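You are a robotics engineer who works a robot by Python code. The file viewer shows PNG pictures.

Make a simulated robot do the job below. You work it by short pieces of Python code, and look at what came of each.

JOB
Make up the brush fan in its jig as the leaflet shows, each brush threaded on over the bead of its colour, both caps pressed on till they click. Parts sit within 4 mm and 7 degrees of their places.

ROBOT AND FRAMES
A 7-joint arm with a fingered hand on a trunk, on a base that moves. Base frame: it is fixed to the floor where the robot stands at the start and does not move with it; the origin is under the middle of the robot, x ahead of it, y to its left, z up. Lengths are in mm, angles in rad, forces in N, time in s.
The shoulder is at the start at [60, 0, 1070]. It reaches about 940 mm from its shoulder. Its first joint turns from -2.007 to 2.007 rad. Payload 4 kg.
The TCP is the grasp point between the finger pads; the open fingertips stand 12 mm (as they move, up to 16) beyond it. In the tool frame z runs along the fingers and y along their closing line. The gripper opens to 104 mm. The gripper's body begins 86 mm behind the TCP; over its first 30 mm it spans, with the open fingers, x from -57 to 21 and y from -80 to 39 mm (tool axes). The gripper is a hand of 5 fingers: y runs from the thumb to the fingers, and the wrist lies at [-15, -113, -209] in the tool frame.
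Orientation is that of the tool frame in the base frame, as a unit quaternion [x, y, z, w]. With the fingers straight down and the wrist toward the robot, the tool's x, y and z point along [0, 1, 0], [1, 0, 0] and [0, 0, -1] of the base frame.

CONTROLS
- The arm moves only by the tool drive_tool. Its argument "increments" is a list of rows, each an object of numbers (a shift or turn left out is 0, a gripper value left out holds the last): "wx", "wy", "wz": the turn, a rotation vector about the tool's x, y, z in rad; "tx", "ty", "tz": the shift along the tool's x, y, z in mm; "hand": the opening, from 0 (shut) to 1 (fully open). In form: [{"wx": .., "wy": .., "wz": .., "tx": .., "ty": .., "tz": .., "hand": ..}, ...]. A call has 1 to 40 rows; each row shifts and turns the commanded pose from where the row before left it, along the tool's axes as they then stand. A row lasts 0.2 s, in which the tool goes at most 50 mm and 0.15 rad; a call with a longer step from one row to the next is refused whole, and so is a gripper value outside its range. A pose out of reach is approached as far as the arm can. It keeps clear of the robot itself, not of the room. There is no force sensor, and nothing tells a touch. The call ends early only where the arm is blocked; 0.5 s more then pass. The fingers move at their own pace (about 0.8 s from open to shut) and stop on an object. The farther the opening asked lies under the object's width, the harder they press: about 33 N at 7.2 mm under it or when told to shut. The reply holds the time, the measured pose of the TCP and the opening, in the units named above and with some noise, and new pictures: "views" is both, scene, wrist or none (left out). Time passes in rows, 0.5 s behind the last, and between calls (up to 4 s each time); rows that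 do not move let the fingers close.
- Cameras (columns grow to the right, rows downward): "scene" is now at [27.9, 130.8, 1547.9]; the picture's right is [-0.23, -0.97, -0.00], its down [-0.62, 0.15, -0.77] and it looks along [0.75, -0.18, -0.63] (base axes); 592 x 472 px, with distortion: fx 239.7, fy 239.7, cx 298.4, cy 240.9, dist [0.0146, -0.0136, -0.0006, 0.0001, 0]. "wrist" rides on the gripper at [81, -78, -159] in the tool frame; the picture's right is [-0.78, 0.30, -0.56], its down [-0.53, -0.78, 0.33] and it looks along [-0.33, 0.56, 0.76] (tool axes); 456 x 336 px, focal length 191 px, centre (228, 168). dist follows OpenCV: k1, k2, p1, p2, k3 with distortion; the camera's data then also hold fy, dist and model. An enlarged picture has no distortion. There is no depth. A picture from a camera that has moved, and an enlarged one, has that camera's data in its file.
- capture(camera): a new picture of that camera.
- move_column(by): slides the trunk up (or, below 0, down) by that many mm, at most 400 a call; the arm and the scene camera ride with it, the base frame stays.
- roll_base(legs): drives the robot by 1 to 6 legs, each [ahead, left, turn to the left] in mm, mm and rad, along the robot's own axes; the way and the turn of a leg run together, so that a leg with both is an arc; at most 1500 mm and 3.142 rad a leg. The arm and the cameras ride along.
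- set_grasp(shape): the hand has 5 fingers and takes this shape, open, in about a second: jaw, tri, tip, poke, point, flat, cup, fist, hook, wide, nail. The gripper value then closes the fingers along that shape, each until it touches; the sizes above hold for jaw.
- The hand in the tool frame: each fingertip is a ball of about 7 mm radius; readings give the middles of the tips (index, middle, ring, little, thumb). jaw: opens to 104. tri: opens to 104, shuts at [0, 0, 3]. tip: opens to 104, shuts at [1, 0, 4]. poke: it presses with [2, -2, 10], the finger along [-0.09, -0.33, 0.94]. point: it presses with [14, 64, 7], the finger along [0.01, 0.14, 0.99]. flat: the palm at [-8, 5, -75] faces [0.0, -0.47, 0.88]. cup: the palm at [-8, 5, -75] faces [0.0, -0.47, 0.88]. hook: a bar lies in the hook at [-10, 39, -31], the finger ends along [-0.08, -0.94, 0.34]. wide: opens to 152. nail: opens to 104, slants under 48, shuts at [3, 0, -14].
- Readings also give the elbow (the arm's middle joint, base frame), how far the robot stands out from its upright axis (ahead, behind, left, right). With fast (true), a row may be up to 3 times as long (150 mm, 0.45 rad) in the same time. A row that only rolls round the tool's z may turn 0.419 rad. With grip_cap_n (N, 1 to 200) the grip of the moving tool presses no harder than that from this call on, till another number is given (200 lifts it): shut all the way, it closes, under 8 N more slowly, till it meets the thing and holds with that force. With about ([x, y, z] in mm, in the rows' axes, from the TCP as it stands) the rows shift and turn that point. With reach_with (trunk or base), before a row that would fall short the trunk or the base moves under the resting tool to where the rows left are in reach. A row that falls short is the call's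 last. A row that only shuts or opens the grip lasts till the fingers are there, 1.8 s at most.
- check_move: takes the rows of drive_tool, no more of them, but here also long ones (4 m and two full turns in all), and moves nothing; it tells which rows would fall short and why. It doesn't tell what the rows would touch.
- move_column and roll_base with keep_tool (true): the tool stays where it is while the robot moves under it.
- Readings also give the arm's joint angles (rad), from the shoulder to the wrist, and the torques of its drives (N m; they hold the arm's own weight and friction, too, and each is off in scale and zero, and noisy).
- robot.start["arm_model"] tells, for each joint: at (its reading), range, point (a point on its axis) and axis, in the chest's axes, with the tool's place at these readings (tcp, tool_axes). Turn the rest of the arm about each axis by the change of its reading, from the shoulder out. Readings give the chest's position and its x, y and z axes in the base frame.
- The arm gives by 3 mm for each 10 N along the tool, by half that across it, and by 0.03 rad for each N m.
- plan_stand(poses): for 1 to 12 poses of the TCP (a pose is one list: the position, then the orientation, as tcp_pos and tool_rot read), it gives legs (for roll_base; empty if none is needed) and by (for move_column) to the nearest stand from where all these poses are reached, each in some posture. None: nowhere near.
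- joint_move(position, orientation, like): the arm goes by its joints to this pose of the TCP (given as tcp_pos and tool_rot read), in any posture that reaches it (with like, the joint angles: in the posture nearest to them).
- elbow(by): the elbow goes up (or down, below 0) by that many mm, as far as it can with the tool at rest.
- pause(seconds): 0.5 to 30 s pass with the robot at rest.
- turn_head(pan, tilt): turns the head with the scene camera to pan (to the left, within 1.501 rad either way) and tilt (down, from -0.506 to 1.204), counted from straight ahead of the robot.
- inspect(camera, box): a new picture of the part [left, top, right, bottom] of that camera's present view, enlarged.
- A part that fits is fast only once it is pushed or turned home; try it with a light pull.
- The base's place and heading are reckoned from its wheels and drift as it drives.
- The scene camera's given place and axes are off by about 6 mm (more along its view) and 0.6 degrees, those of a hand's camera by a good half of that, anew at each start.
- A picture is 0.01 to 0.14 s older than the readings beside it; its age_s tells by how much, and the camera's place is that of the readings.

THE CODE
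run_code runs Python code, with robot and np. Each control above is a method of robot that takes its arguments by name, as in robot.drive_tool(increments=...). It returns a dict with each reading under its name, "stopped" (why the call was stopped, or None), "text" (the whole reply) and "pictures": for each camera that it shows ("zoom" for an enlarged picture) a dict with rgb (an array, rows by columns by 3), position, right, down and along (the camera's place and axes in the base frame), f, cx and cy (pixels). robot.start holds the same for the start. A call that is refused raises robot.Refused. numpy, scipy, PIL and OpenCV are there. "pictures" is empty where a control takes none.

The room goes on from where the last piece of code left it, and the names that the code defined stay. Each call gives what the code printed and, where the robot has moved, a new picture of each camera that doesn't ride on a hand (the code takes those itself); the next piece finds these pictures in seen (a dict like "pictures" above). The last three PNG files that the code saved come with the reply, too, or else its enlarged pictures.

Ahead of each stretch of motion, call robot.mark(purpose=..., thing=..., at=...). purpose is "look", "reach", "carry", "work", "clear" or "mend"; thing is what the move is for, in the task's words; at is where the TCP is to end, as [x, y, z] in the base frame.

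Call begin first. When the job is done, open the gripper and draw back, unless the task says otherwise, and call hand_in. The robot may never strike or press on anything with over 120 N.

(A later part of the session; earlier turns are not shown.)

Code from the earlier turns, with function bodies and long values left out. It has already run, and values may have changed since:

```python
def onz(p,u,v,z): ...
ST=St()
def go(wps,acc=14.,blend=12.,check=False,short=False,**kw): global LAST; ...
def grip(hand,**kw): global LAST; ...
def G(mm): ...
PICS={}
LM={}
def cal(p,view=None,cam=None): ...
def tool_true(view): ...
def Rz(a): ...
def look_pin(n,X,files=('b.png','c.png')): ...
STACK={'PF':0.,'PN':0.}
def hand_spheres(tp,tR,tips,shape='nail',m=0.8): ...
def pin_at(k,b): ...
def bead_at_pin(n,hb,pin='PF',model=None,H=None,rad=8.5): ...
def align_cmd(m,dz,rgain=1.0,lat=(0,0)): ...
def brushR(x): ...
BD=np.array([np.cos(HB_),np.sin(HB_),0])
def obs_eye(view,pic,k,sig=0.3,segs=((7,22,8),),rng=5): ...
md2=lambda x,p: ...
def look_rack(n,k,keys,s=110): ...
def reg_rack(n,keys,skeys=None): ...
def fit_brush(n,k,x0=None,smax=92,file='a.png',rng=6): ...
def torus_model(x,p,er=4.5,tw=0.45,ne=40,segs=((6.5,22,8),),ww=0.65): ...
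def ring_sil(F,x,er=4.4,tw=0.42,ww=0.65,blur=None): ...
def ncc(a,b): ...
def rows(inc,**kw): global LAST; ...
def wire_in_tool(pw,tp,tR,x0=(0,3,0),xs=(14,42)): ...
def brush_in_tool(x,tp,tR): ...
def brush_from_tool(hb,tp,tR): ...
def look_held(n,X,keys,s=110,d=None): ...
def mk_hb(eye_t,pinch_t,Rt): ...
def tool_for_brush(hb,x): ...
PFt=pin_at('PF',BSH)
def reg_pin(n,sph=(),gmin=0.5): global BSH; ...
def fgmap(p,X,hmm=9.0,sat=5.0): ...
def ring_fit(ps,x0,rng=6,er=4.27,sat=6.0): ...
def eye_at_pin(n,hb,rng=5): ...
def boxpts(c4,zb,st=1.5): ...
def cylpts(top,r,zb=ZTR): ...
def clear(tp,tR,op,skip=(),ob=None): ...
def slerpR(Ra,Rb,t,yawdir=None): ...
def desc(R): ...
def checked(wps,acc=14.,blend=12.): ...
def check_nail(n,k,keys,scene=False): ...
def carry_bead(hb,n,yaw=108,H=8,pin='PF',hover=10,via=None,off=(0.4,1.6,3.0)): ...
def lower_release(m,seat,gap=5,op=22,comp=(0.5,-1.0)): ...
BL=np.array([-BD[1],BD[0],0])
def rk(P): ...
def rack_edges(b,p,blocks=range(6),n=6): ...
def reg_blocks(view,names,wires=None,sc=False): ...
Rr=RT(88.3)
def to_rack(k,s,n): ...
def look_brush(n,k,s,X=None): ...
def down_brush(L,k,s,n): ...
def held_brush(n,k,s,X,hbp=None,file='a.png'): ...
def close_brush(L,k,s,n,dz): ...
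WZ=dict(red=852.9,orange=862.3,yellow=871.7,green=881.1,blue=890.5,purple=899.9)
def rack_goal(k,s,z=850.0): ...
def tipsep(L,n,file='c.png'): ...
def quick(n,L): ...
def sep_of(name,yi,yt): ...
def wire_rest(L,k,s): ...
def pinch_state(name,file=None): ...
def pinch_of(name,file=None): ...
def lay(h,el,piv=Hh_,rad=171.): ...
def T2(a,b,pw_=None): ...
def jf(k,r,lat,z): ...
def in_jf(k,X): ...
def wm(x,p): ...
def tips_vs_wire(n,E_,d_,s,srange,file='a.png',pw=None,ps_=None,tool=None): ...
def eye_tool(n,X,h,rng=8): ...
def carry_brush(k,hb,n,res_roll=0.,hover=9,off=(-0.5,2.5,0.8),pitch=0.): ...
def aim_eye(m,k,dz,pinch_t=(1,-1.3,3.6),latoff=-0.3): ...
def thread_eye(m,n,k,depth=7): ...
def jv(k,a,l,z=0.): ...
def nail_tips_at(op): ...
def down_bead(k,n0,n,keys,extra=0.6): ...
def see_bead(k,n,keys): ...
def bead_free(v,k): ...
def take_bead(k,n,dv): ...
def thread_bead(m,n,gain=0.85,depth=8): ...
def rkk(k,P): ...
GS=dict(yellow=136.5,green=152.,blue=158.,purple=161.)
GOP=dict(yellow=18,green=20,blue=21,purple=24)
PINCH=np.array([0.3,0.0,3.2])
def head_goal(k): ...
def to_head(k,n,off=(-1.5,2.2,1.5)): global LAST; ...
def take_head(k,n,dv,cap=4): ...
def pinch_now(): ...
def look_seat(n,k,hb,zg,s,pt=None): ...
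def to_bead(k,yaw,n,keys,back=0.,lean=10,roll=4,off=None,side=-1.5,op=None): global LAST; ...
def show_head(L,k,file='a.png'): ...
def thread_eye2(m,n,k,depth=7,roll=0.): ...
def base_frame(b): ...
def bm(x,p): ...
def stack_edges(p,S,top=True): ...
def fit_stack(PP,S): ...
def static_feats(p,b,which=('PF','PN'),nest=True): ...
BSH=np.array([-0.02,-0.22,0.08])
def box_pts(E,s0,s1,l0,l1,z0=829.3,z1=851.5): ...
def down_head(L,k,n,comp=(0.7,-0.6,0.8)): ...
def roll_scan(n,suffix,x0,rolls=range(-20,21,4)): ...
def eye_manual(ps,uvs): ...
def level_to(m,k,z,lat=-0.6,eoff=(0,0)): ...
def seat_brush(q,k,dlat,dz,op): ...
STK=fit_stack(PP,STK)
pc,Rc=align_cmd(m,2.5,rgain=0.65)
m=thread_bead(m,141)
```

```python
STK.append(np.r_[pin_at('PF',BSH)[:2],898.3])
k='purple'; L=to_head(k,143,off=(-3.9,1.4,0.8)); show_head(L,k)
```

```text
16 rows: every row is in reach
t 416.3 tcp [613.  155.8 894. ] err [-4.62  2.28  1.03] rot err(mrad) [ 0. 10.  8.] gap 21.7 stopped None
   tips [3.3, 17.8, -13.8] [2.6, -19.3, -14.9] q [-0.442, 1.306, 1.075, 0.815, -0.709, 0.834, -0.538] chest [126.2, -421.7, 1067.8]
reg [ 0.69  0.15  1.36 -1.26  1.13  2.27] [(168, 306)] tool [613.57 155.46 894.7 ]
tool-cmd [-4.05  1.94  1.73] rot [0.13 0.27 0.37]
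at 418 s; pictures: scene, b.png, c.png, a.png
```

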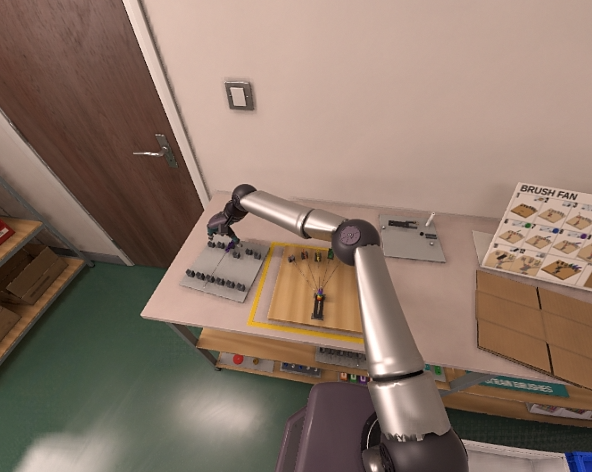

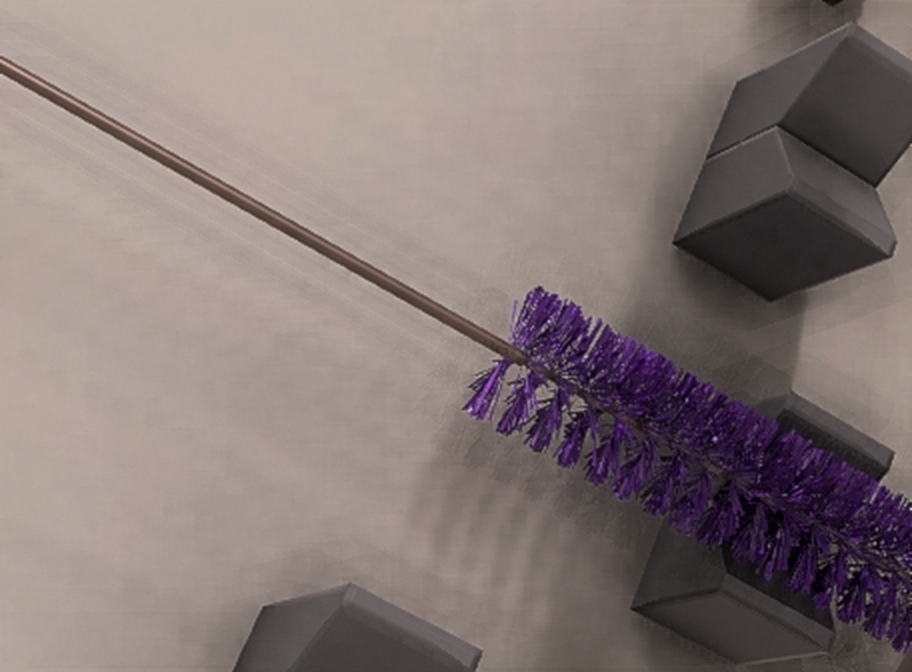

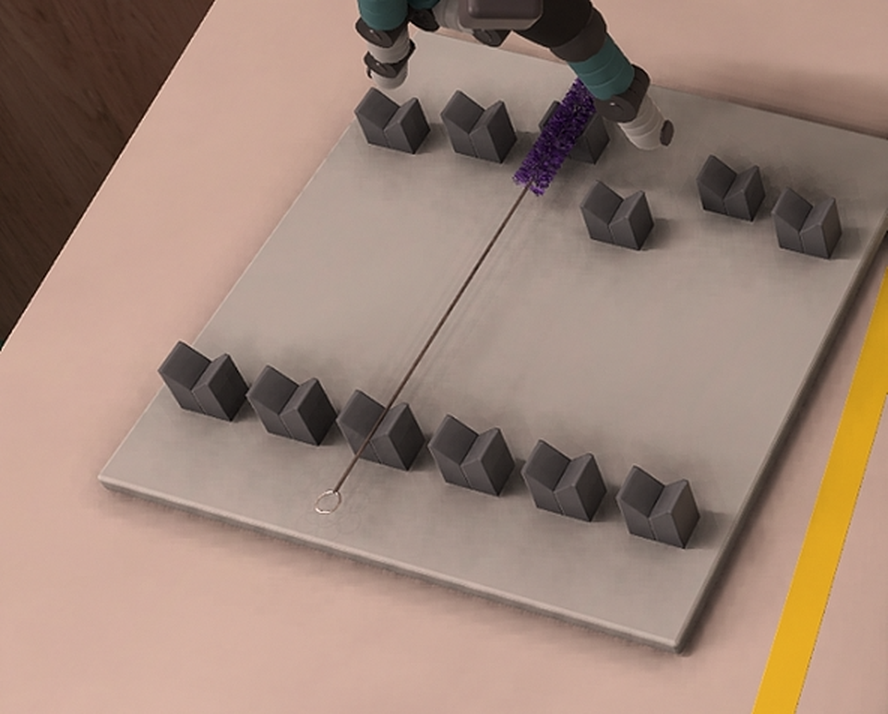

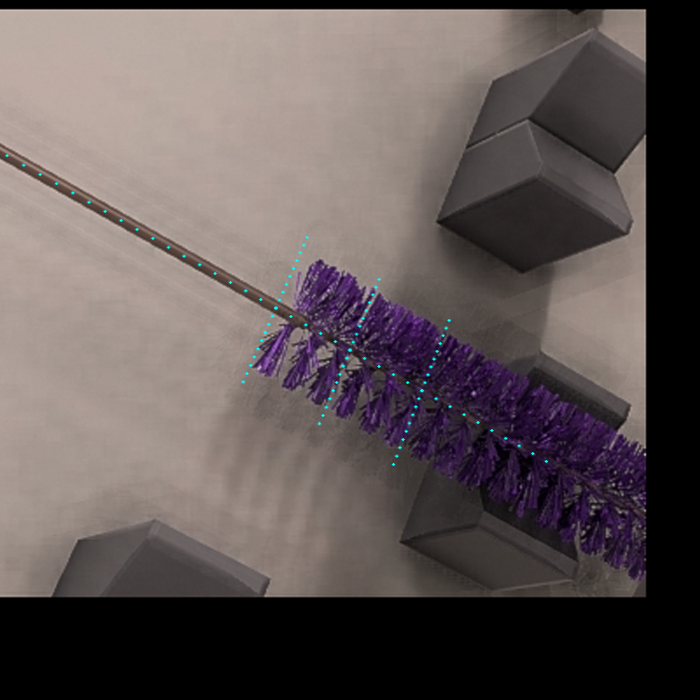

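```python
q=L['fix'](cal(PICS['w143_g'],'w143')); E=LM['eye_purple']
for nm,(u,v,z) in dict(lane2_near=(674,243,829.3),lane2_far=(771,300,829.3),own_near=(632,608,829.3),lane4_top_near=(351,585,851.5),lane4_top_far=(481,652,851.5)).items(): X=onz(q,u/2,v/2,z); print(nm,round((X-E)@BD,1),round((X-E)@BL,1))
def tip_clear(s,op,lat=0.):
    tp=E+BD*s+BL*lat-Rr@PINCH; S=hand_spheres(tp,Rr,(np.array([0.3,op/2+6.8,3.4]),np.array([0,-op/2-7.9,2.8])),shape='tip',m=0); C=np.array([a for a,b in S]); r=np.array([b for a,b in S]); out=[]
    for s0,s1,l0,l1 in ((146.7,160.5,-49,-27),(171,185,27,49),(178.5,192.5,-11,11)):
        loc=np.stack([(C-E)@BD,(C-E)@BL,C[:,2]],1); d=np.maximum(0,np.maximum([s0,l0,829]-loc,loc-[s1,l1,851.5])); out.append(round((np.linalg.norm(d,axis=1)-r).min(),1))
    return out
for s in (161,164,166,167,168,170): print(s,tip_clear(s,20),tip_clear(s,22))
```

```text
lane2_near 172.2 27.1
lane2_far 185.9 27.2
own_near 183.1 -10.9
lane4_top_near 146.9 -27.4
lane4_top_far 160.6 -27.4
161 [np.float64(-2.3), np.float64(4.7), np.float64(10.6)] [np.float64(-3.0), np.float64(4.6), np.float64(11.0)]
164 [np.float64(-1.2), np.float64(2.8), np.float64(7.9)] [np.float64(-1.8), np.float64(2.3), np.float64(8.4)]
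166 [np.float64(0.1), np.float64(1.5), np.float64(6.1)] [np.float64(-0.4), np.float64(0.9), np.float64(6.6)]
167 [np.float64(0.9), np.float64(0.9), np.float64(5.3)] [np.float64(0.4), np.float64(0.3), np.float64(5.8)]
168 [np.float64(1.6), np.float64(0.5), np.float64(4.4)] [np.float64(1.2), np.float64(-0.2), np.float64(5.0)]
170 [np.float64(3.3), np.float64(-0.1), np.float64(2.8)] [np.float64(3.0), np.float64(-0.9), np.float64(3.5)]
at 418 s; pictures: none, as the robot has not moved
```

```python
GS['purple']=167; GOP['purple']=19
L,dv=down_head(L,k,144,comp=(0.3,-0.3,0.8))
```

```text
t 422.7 tcp [619.8 155.8 850.3] err [-4.27  3.29  1.45] rot err(mrad) [ 0. 10.  8.] gap 19.7 stopped None
   tips [1.5, 13.6, 3.2] [0.1, -16.4, 2.9] q [-0.447, 1.379, 1.054, 0.796, -0.709, 0.784, -0.579] chest [126.2, -421.7, 1067.8]
reg [ 0.95  0.41  0.55 -2.08 -0.5  -1.35] [(157, 306)] tool [620.73 154.71 849.07]
tool-cmd [-3.34  2.2   0.22] rot [0.2  0.42 0.53]
to go (tool) [ 0.99  0.01 -0.69] [1.5, 13.6, 3.2] [0.1, -16.4, 2.9]
at 423 s; pictures: scene, a.png, b.png, c.png
```

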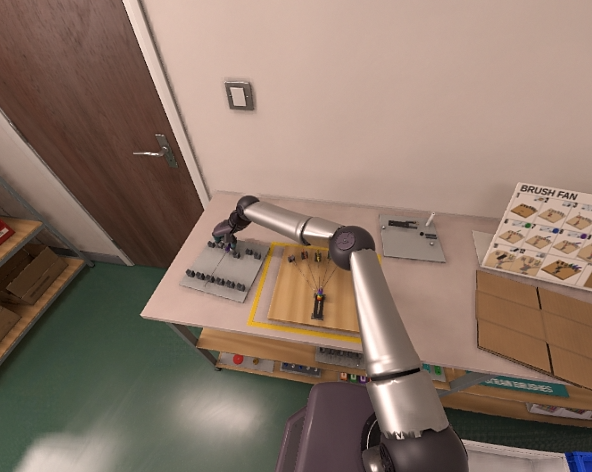

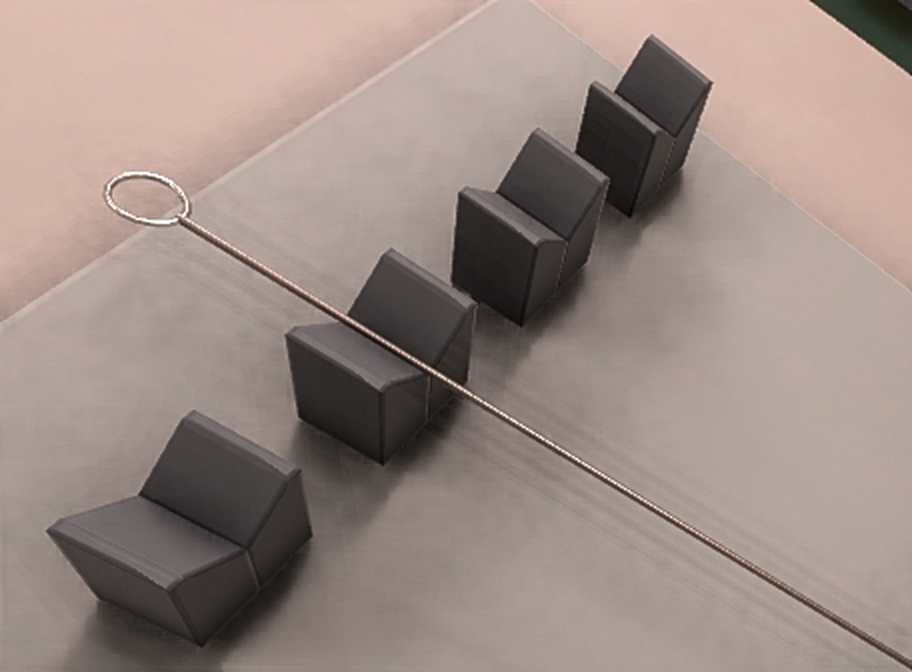

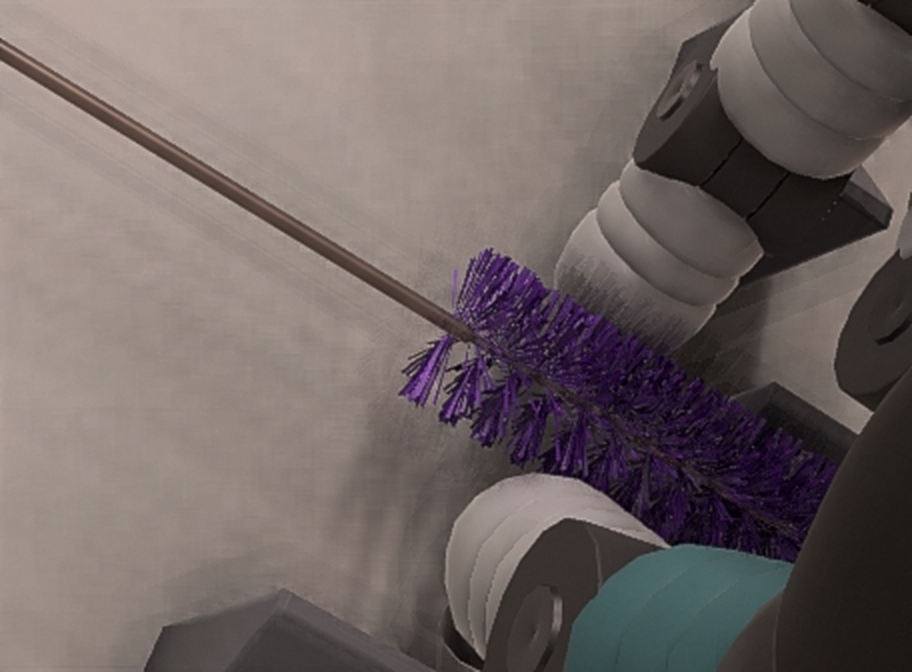

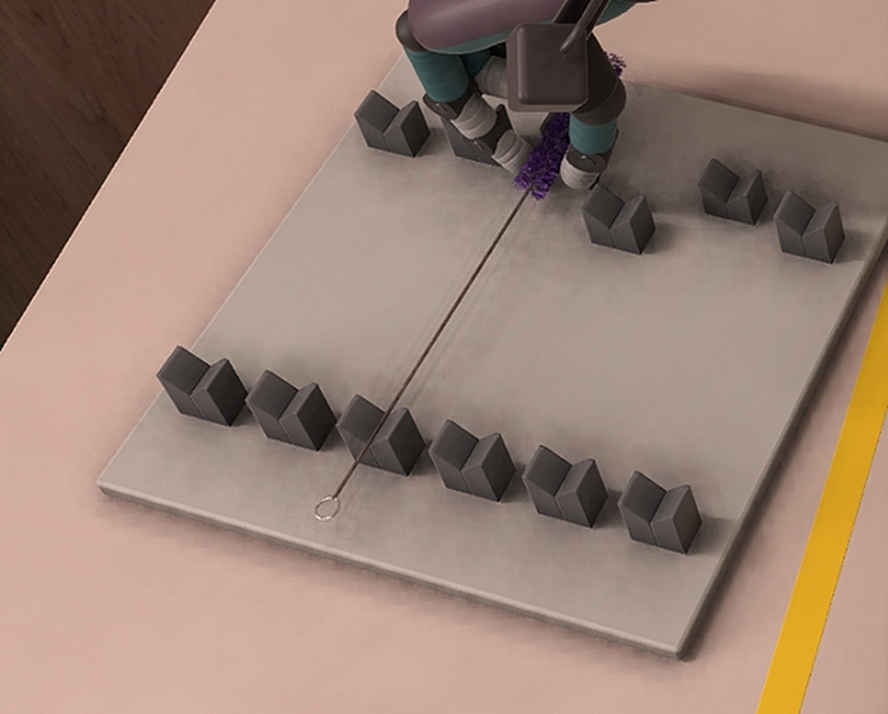

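```python
hb=take_head(k,145,np.array([0.6,0.2,-0.3])); print(hb[0],pinch_now())
tp,tR=tool_true('w145'); x0=brush_from_tool(hb,tp,tR); r=roll_scan(145,'e',x0)
```

```text
t 424.3 tcp [620.2 155.4 849.4] err [-3.27  2.67  0.25] rot err(mrad) [ 0. 10.  8.] gap 4.6 stopped None
   tips [0.8, 10.3, 3.6] [-0.1, -11.0, 3.4] q [-0.447, 1.375, 1.054, 0.798, -0.709, 0.784, -0.578] chest [126.2, -421.7, 1067.8]
[[0.8, 10.3, 3.6], [-8.4, -4.1, -53.2], [-24.5, -6.6, -61.3], [-35.5, -8.1, -66.2], [-0.1, -11.0, 3.4]]
t 425.6 tcp [617.9 156.8 872.3] err [-5.57  4.07  1.15] rot err(mrad) [ 0. 10.  6.] gap 4.6 stopped None
   tips [0.8, 10.3, 3.6] [-0.1, -11.0, 3.4] q [-0.44, 1.358, 1.091, 0.798, -0.742, 0.815, -0.553] chest [124.2, -421.9, 1070.6]
ring [451.75 157.41 865.9 ] roll -2.8 ncc [np.float64(0.94), np.float64(0.87)] rays [0.12, 0.12]
t 425.6 eye in tool [168.15  -1.28   6.66] on the plane z=5 [167.26  -2.06]
[168.15  -1.28   6.66] [0.35 0.2  3.4 ]
[(-20, np.float64(0.607)), (-16, np.float64(0.725)), (-12, np.float64(0.835)), (-8, np.float64(0.914)), (-4, np.float64(0.952)), (0, np.float64(0.948)), (4, np.float64(0.914)), (8, np.float64(0.864)), (12, np.float64(0.81)), (16, np.float64(0.759)), (20, np.float64(0.713))]
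at 426 s; pictures: scene, a.png, b.png, c.png
```

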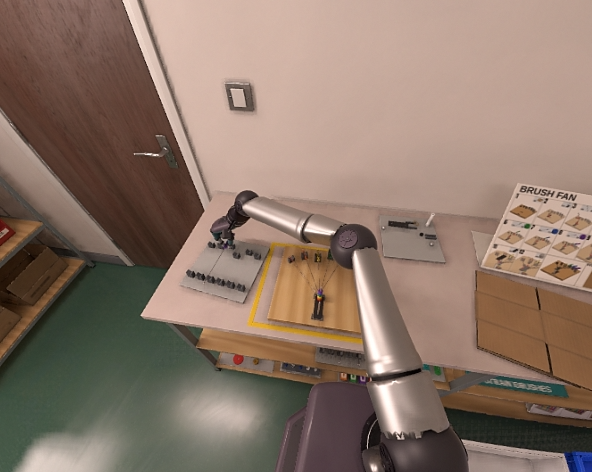

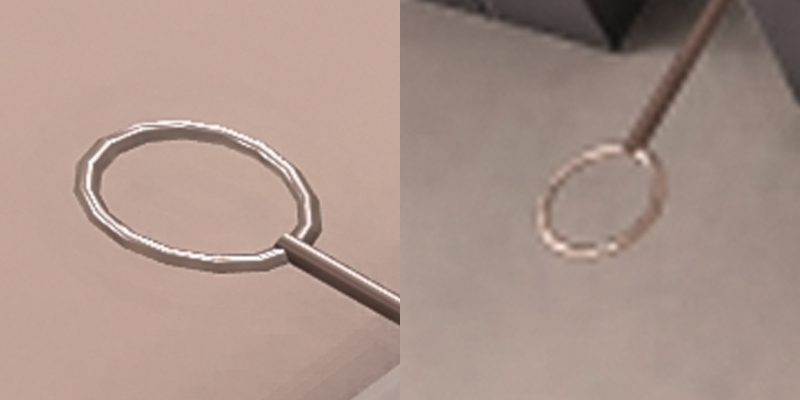

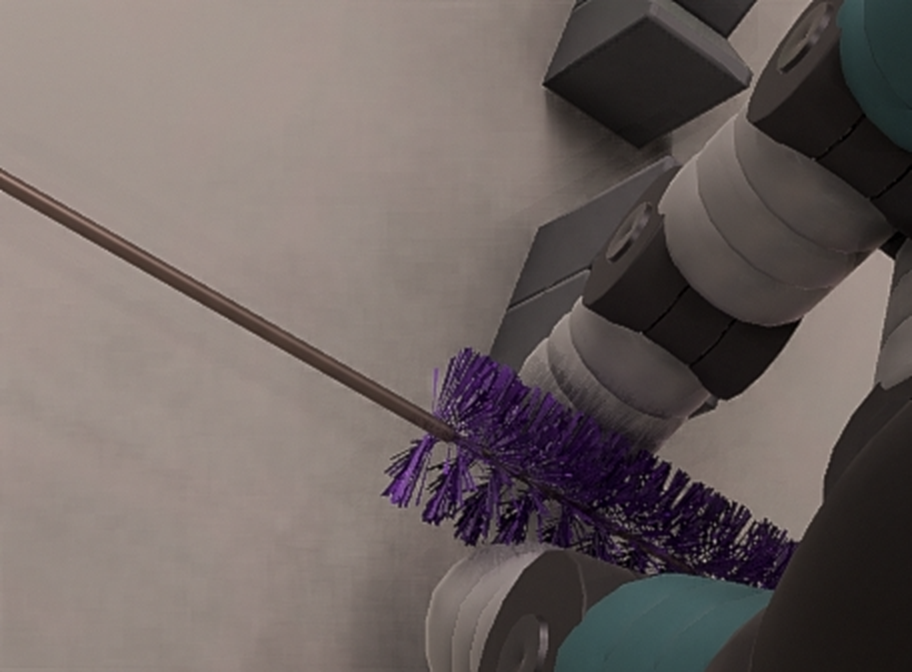

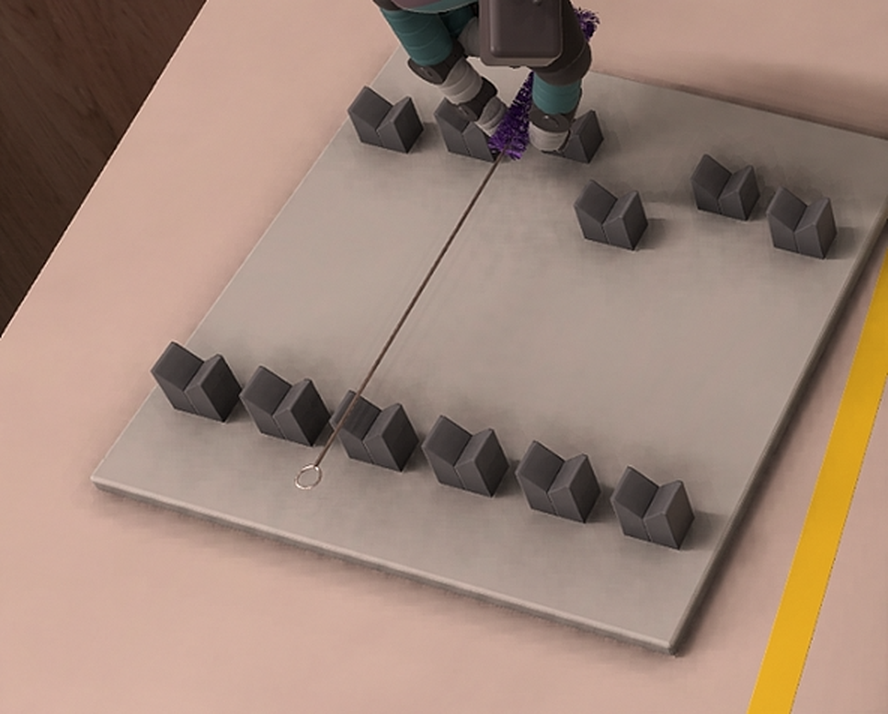

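```python
hb=mk_hb(hb[0],pinch_now(),hb[1])
if carry_brush(k,hb,146,hover=9,off=(-0.3,0.8,1.5)): m=eye_at_pin(146,hb,rng=10); print(in_jf(k,m['tp']+m['tR']@pinch_now()))
```

```text
tool at jig [ 648.92 -308.33  933.21] (55.828080213433644, array([ 1.14, -2.88, -0.06]))
20 rows: every row is in reach
t 430.3 tcp [ 649.1 -305.6  931.2] err [-0.12  3.53 -0.51] rot err(mrad) [ 1. 10. 12.] gap 4.6 stopped None
   tips [0.8, 10.3, 3.6] [-0.1, -11.0, 3.4] q [0.883, 0.937, 1.26, 1.859, -0.642, 0.506, -0.473] chest [124.8, -423.0, 1069.9]
reg [-1.66  2.5  -4.38 -3.81 -5.14 -0.07 -0.01 -0.22 -0.26  0.4  -0.21  0.1 ] [(29, 232), (115, 232), (105, 232), (199, 232)] tool-cmd [-0.25 -0.28  2.73]
ring [ 507.17 -215.17  929.39] roll 2.7 ncc [np.float64(0.76), np.float64(0.32)] rays [0.3, 0.3]
eye - pin tip [-2.03 -0.19  8.56] eye in tool [170.01   0.12  10.66] expected [168.15  -1.28   6.66]
[168.22  -0.76 931.06]
at 430 s; pictures: scene, b.png, c.png, a.png
```

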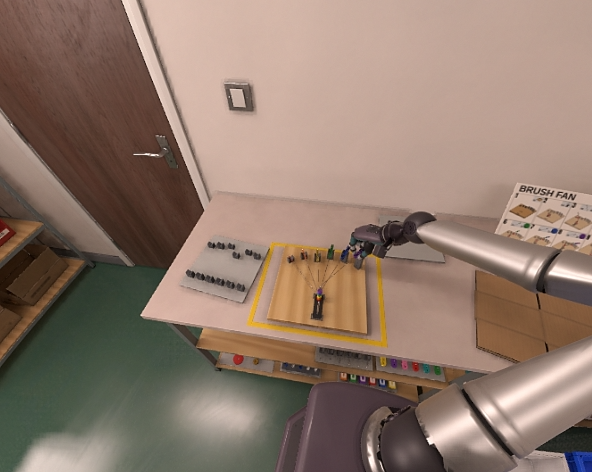

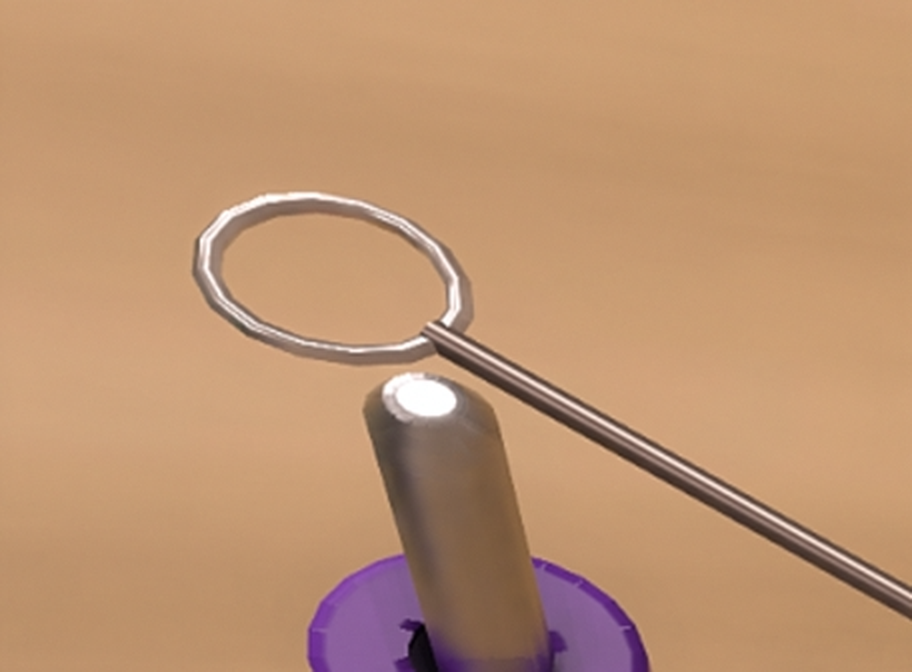

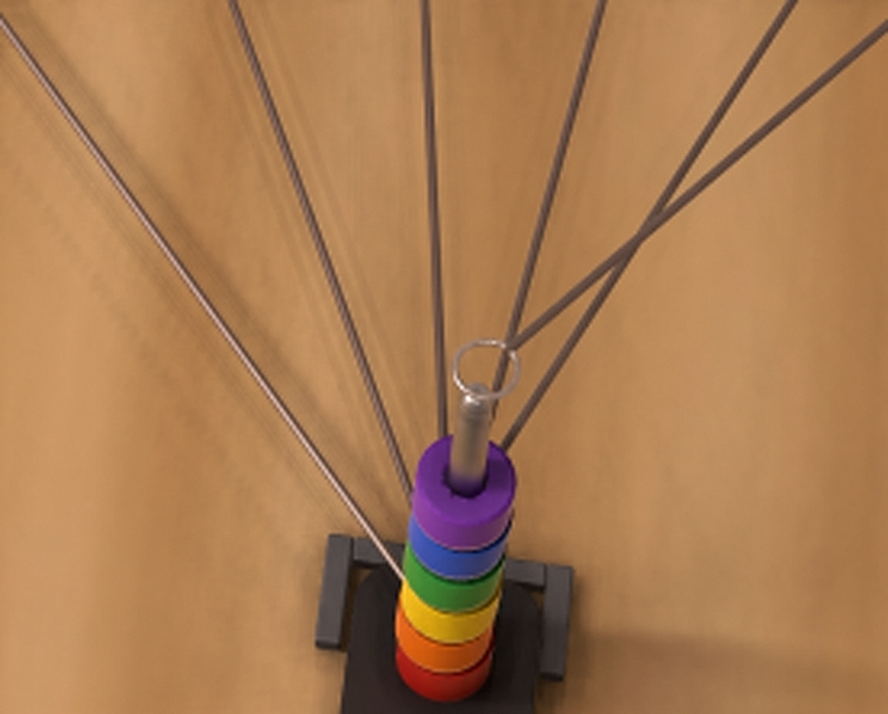

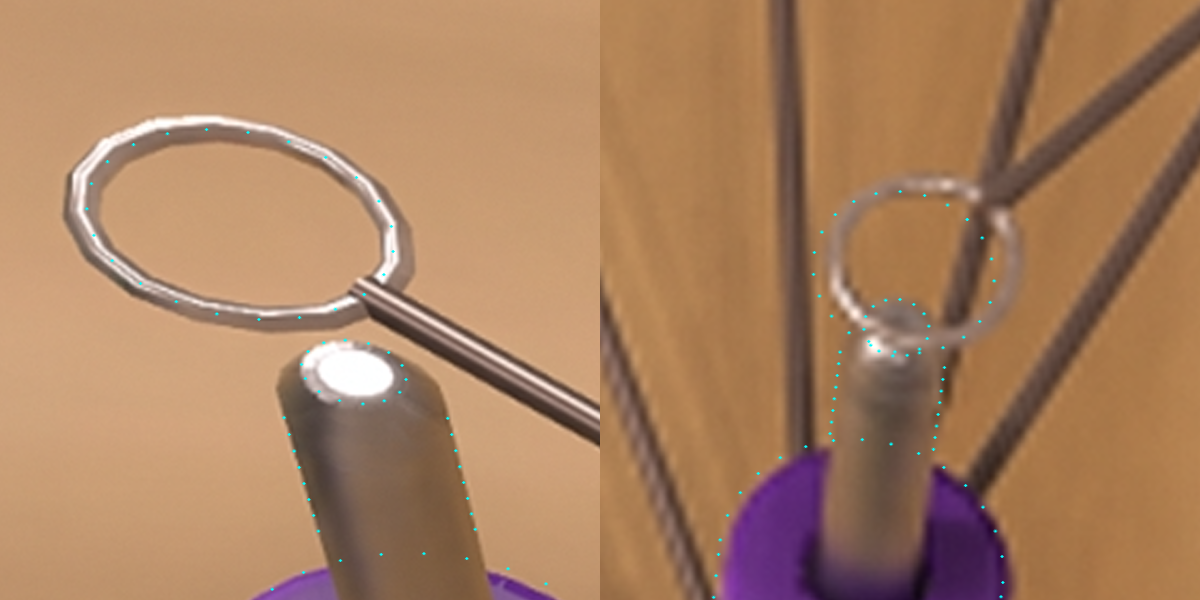

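```python
def eye_by_hand(m,we,se,wt,st):
    ps=m['ps']; X,e=eye_manual(ps[:2],[np.array(we)/2,np.array(se)/1.5]); T_,e2=eye_manual(ps[:2],[np.array(wt)/2,np.array(st)/1.5])
    print('eye-tip',X-T_,e,e2,'tip-model',T_-m['pin'],'eye in tool',m['tR'].T@(X-m['tp'])); m['x'][:3]=m['pin']+X-T_; return m
m=eye_by_hand(m,(333,277),(487,369.5),(420,398),(476,395))
```

```text
eye-tip [-1.68 -1.17 10.05] [0.14, 0.14] [0.12, 0.12] tip-model [-0.25 -0.08 -0.26] eye in tool [169.38  -0.65   9.37]
at 430 s; pictures: none, as the robot has not moved
```

```python
hbB=brush_in_tool(m['x'],m['tp'],m['tR']); pc,Rc=level_to(m,k,m['pin'][2]+3.5,lat=-1.0)
go(dict(p=pc,R=Rc,v=8.)); look_pin(147,m['pin']+[0,0,3]); m=eye_at_pin(147,hbB,rng=3)
```

```text
turn [ 0.04  0.05 -0.73]
t 431.0 tcp [ 649.7 -305.8  927.1] err [-0.01  3.95  2.13] rot err(mrad) [-1. 12. 12.] gap 4.6 stopped None
   tips [0.8, 10.3, 3.6] [-0.1, -11.0, 3.4] q [0.871, 0.935, 1.236, 1.862, -0.648, 0.483, -0.459] chest [124.8, -423.0, 1069.9]
reg [-0.75  2.42 -3.71 -2.3  -3.33  0.35  0.1  -0.21 -0.38  0.45 -0.22  0.1 ] [(29, 232), (119, 232), (107, 232), (197, 232)] tool-cmd [0.31 0.45 3.88]
ring [ 509.71 -213.62  924.67] roll 0.3 ncc [np.float64(0.79), np.float64(0.38)] rays [0.06, 0.06]
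eye - pin tip [0.47 1.35 3.84] eye in tool [169.59  -0.31   9.82] expected [169.23  -0.43   9.12]
at 431 s; pictures: scene, b.png, c.png, a.png
```

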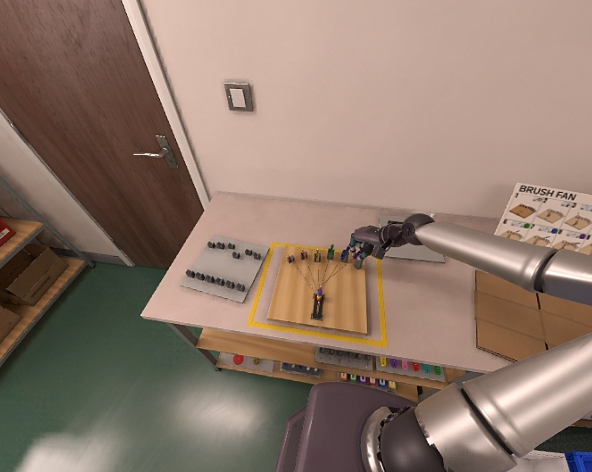

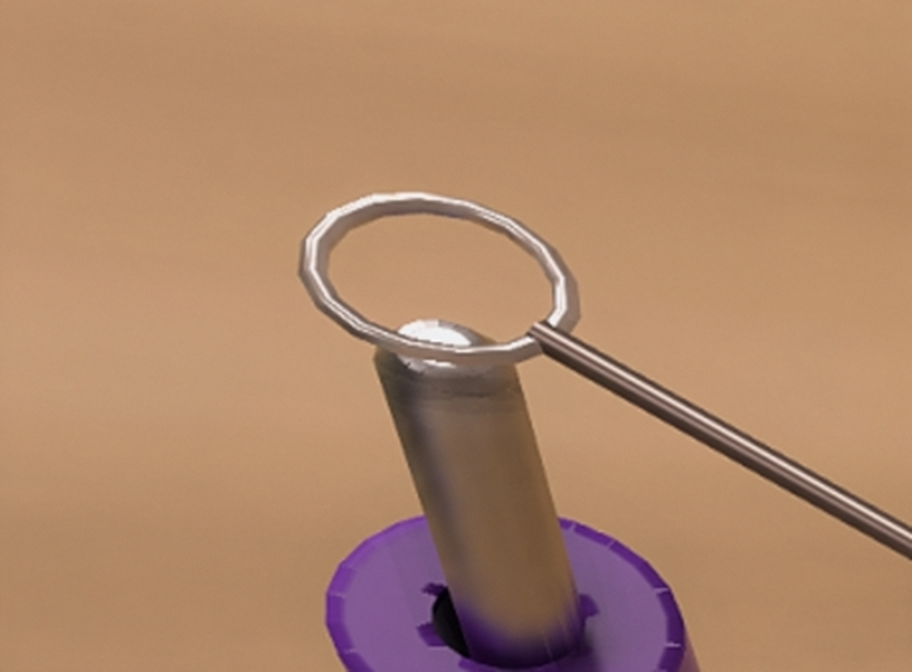

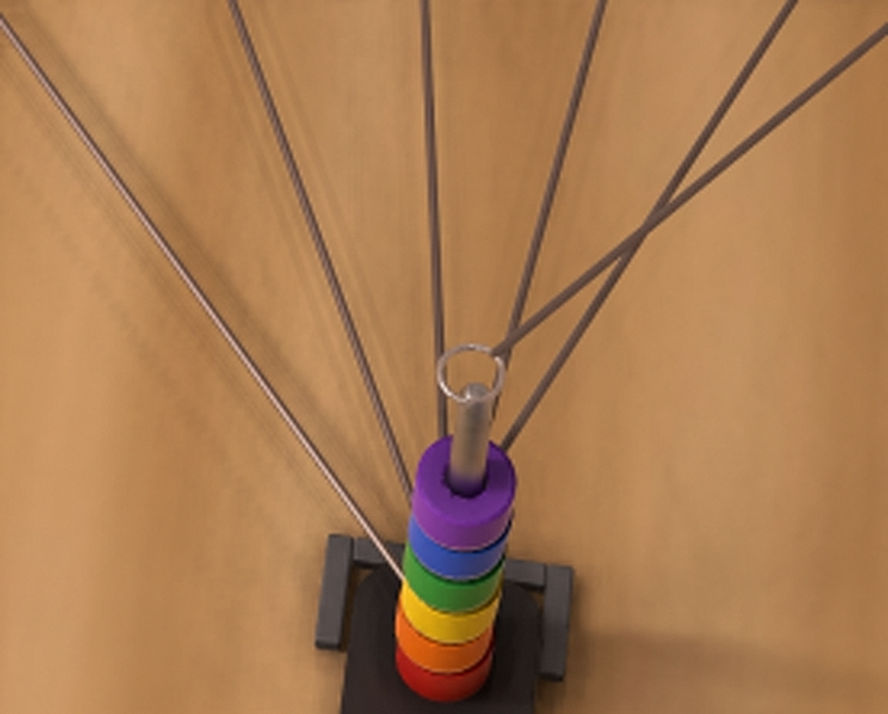

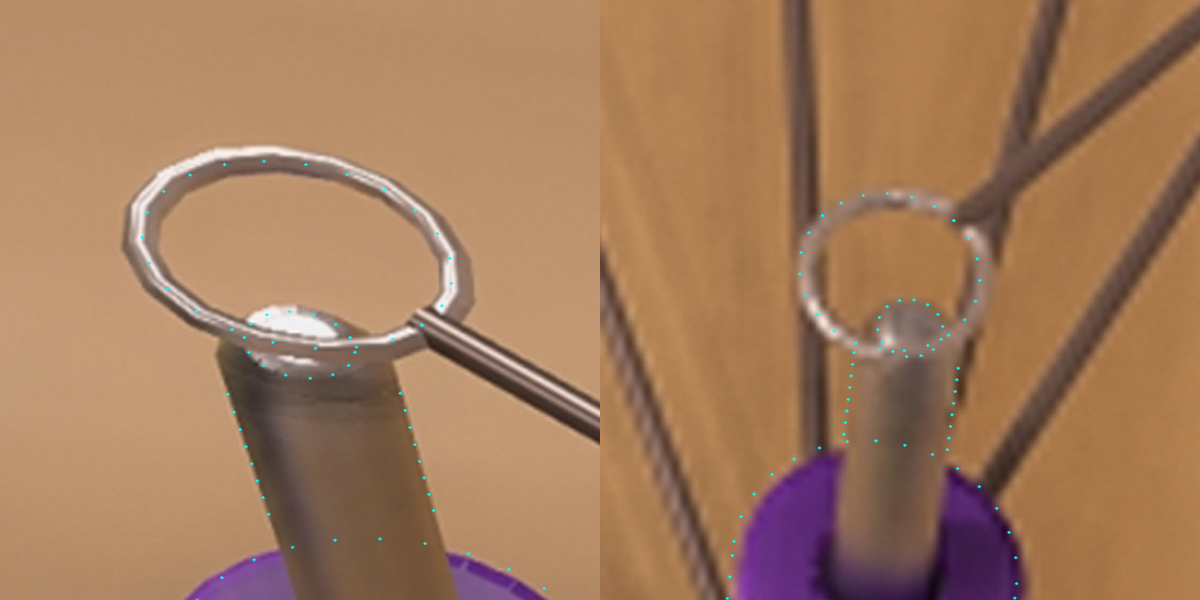

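```python
m=eye_by_hand(m,(440,278),(471,373.5),(436,343),(476,395)); d=m['pin']-m['x'][:3]; hbB=brush_in_tool(m['x'],m['tp'],m['tR'])
go([dict(p=ST.p+[d[0]*0.7,d[1]*0.7,d[2]+2.2],v=3.),dict(p=ST.p+[d[0]*0.7,d[1]*0.7,d[2]-6],v=3.)],blend=0.4)
look_pin(148,m['pin']+[0,0,-4]); m=eye_at_pin(148,hbB,rng=3); print('pinch in the V frame',in_jf(k,m['tp']+m['tR']@pinch_now()))
```

```text
eye-tip [0.7  1.03 3.88] [0.19, 0.19] [0.3, 0.3] tip-model [-0.3   0.04  0.08] eye in tool [169.5   -0.58   9.69]
t 432.2 tcp [ 649.7 -307.2  915.9] err [0.48 3.28 0.81] rot err(mrad) [ 2. 13. 10.] gap 3.6 stopped None
   tips [0.8, 10.3, 3.6] [-0.6, -10.0, 3.9] q [0.864, 0.948, 1.215, 1.868, -0.66, 0.461, -0.463] chest [124.8, -423.0, 1069.9]
reg [ 0.13  2.22 -2.86 -2.19 -4.84  1.07  0.05 -0.21 -0.27  0.34 -0.2   0.13] [(32, 232), (137, 232), (107, 232), (194, 232)] tool-cmd [0.4  0.71 1.78]
ring [ 509.8  -214.33  916.1 ] roll -0.7 ncc [np.float64(0.67), np.float64(0.29)] rays [0.01, 0.01]
eye - pin tip [ 0.67  0.6  -4.73] eye in tool [169.16  -0.39   6.35] expected [169.23  -0.45   9.77]
pinch in the V frame [169.3   -0.2  913.52]
at 432 s; pictures: scene, b.png, c.png, a.png
```

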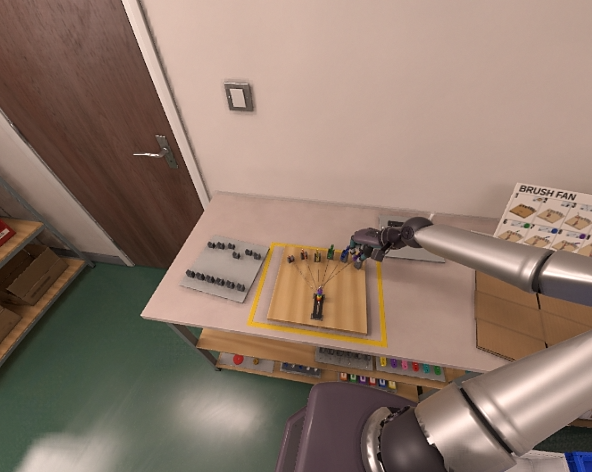

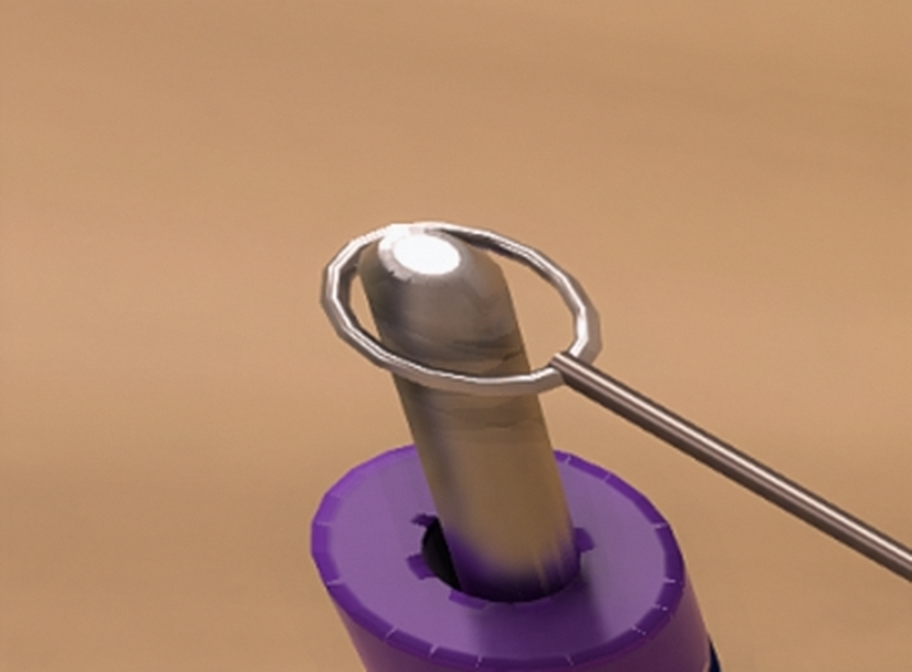

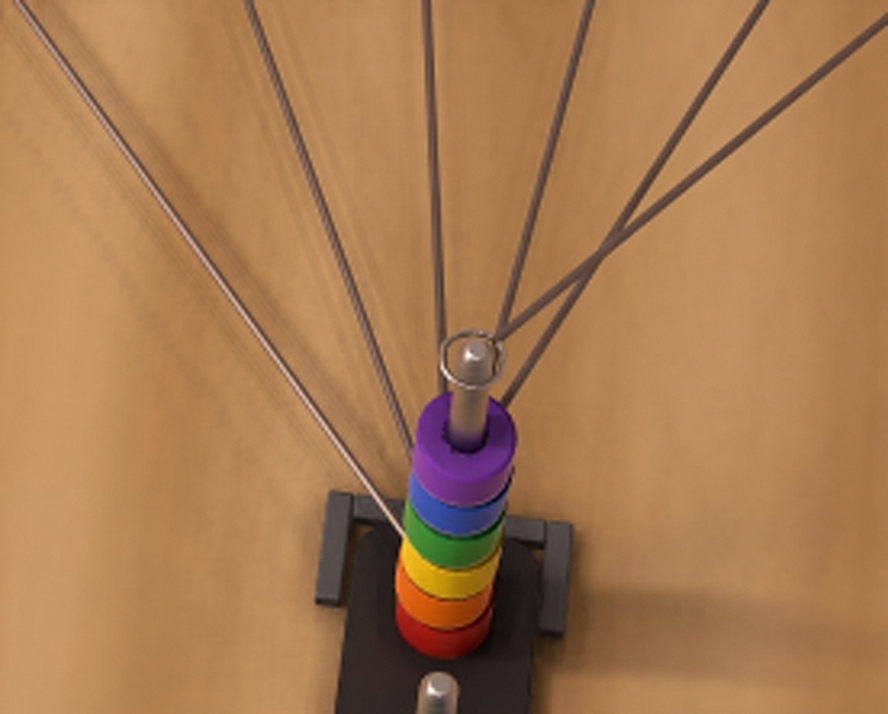

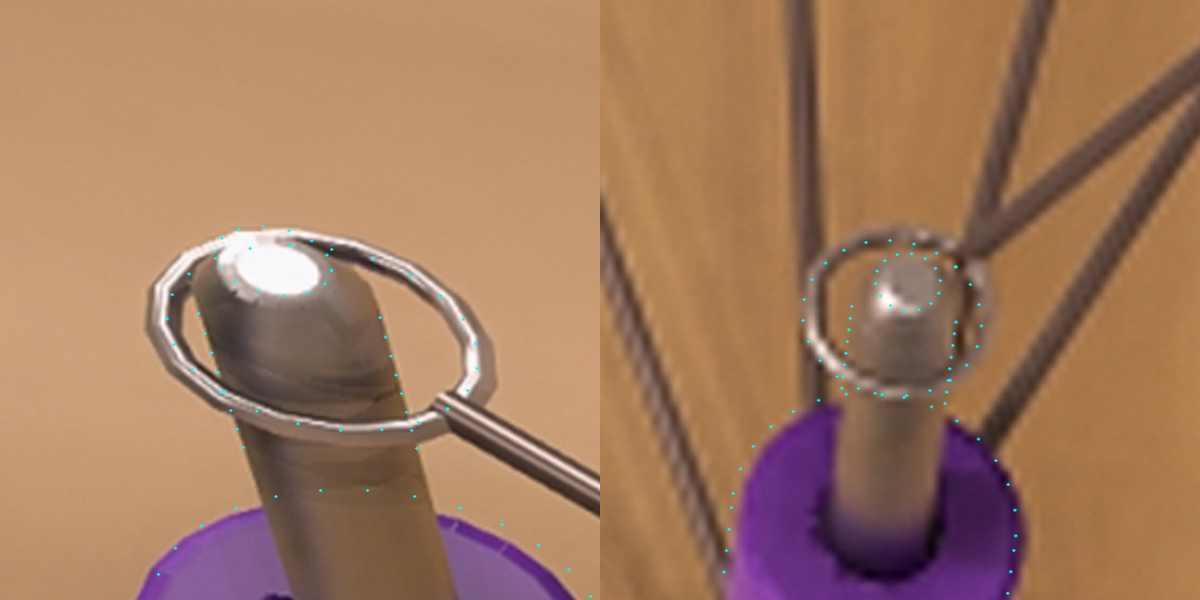

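```python
hbB=brush_in_tool(m['x'],m['tp'],m['tR'])
go(dict(p=ST.p+[-0.6,-0.6,-7.0],v=4.)); q=look_seat(149,k,hbB,WZ[k]+8,GS[k])
```

```text
t 433.1 tcp [ 648.5 -307.6  907.9] err [-0.12  3.48 -0.19] rot err(mrad) [ 2. 13. 10.] gap 3.6 stopped None
   tips [0.8, 10.3, 3.6] [-0.6, -10.0, 3.9] q [0.859, 0.955, 1.197, 1.873, -0.667, 0.445, -0.464] chest [124.9, -423.0, 1069.9]
reg [ 0.07  2.36 -2.32 -4.49 -2.68  0.83  0.06 -0.21 -0.11  0.25 -0.22  0.16] [(40, 232), (139, 232), (101, 232), (197, 232)] tool-cmd [0.25 0.23 2.42]
ring [ 509.53 -214.67  911.35] roll 0.8 ncc [np.float64(0.46), np.float64(0.33)] rays [0.23, 0.23]
eye [  0.27   0.48 911.35] pinch [169.36  -1.46 907.16] wire at the pinch [  1.88 905.45] [(13, 16), (16, 16)] seat 898.8
at 433 s; pictures: scene, b.png, a.png, c.png
```

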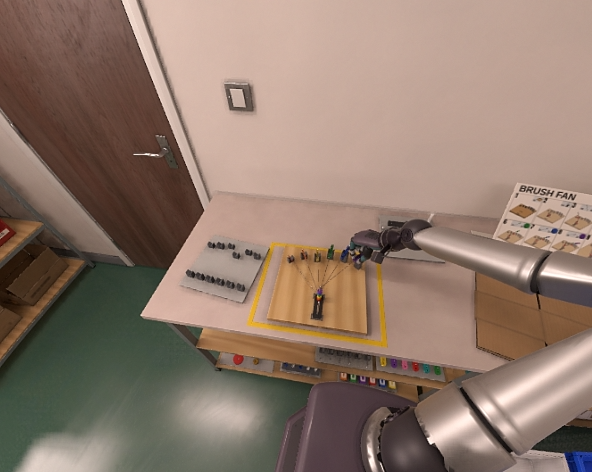

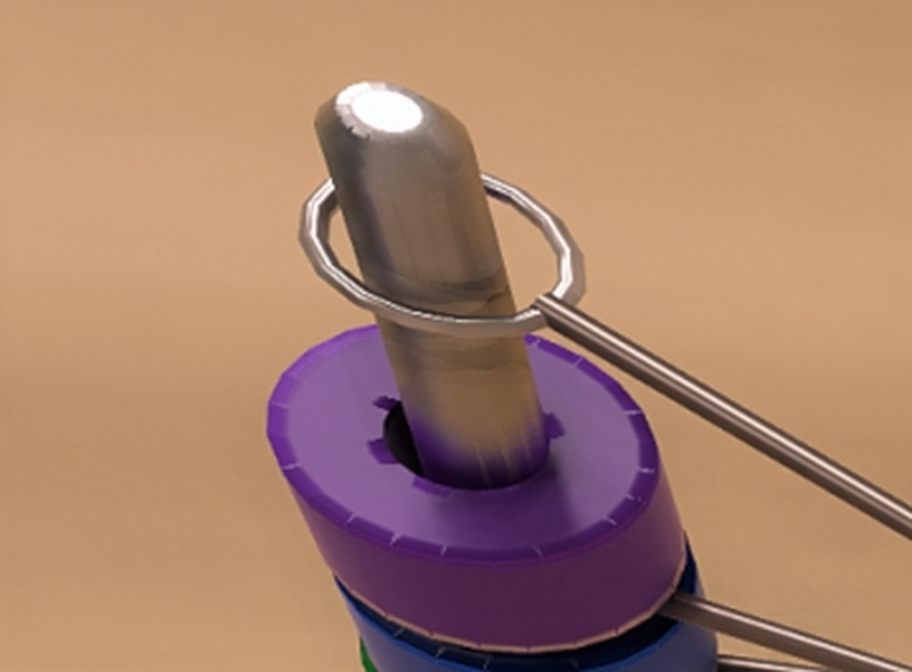

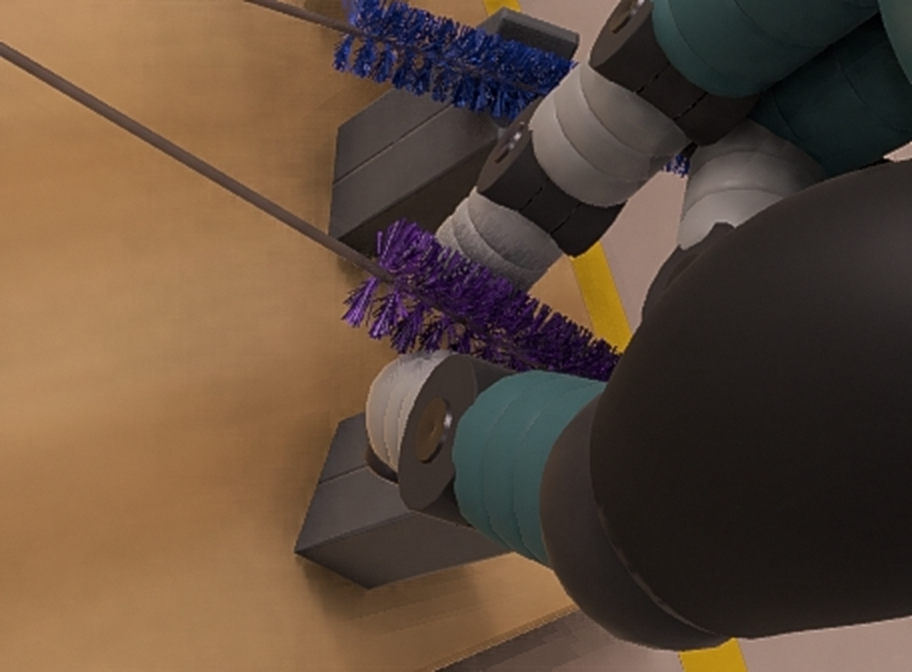

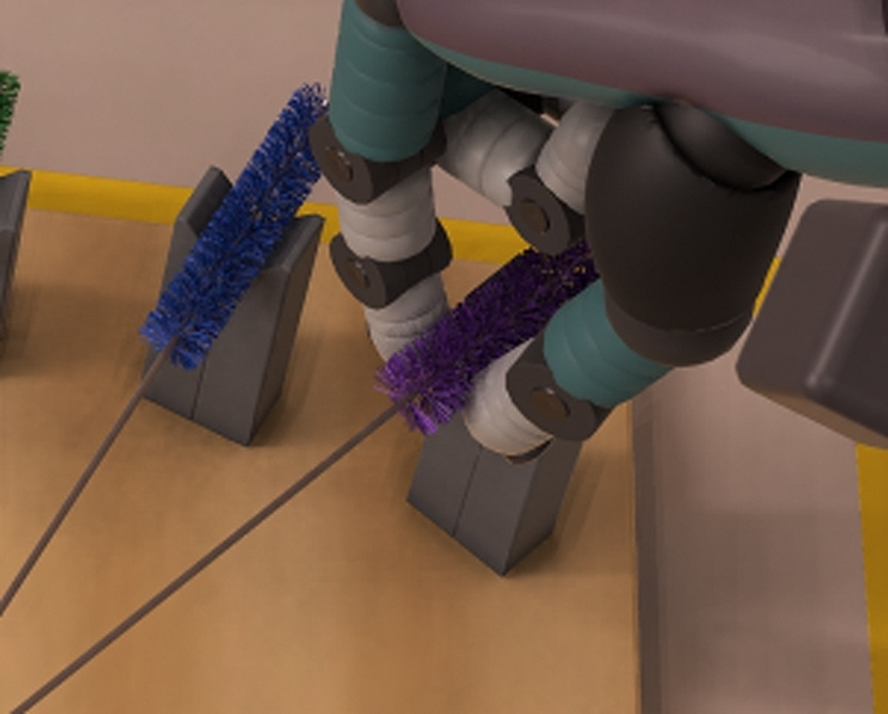

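```python
go(dict(p=ST.p+jv(k,-0.5,-1.4,-6.0),v=3.)); robot.mark(purpose='clear',thing=k+' brush',at=[round(float(v),1) for v in ST.p])
rows([dict(hand=G(o)) for o in (8,12,16,21)])
q=look_seat(150,k,hbB,WZ[k]+0.5,GS[k])
```

```text
t 434.1 tcp [ 647.4 -309.2  901.3] err [-0.03  2.76 -0.79] rot err(mrad) [ 2. 13. 10.] gap 3.6 stopped None
   tips [0.8, 10.3, 3.6] [0.7, -9.8, 3.6] q [0.855, 0.962, 1.183, 1.881, -0.674, 0.428, -0.466] chest [124.8, -423.0, 1069.9]
t 436.3 tcp [ 647.9 -309.2  901.2] err [ 0.47  2.76 -0.89] rot err(mrad) [ 2. 13. 10.] gap 23.1 stopped None
   tips [0.0, 16.8, 3.8] [0.1, -19.0, 2.9] q [0.855, 0.962, 1.183, 1.88, -0.674, 0.429, -0.466] chest [124.8, -423.0, 1069.9]
[[0.0, 16.8, 3.8], [-8.6, -3.5, -46.9], [-24.8, -6.7, -56.0], [-35.1, -7.5, -61.9], [0.1, -19.0, 2.9]]
reg [-0.21  1.77 -3.36 -1.78 -1.61 -0.1   0.18 -0.05 -0.41  0.23 -0.26  0.18] [(33, 232), (143, 232), (108, 232), (188, 232)] tool-cmd [0.24 0.   2.43]
ring [ 508.61 -215.19  899.35] roll -6.1 ncc [np.float64(0.38), np.float64(0.32)] rays [0.13, 0.13]
eye [ -0.21  -0.42 899.35] pinch [169.02  -4.27 901.11] wire at the pinch [ -4.   906.63] [(16, 16), (1, 16)] seat 898.8
at 436 s; pictures: scene, b.png, a.png, c.png
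```

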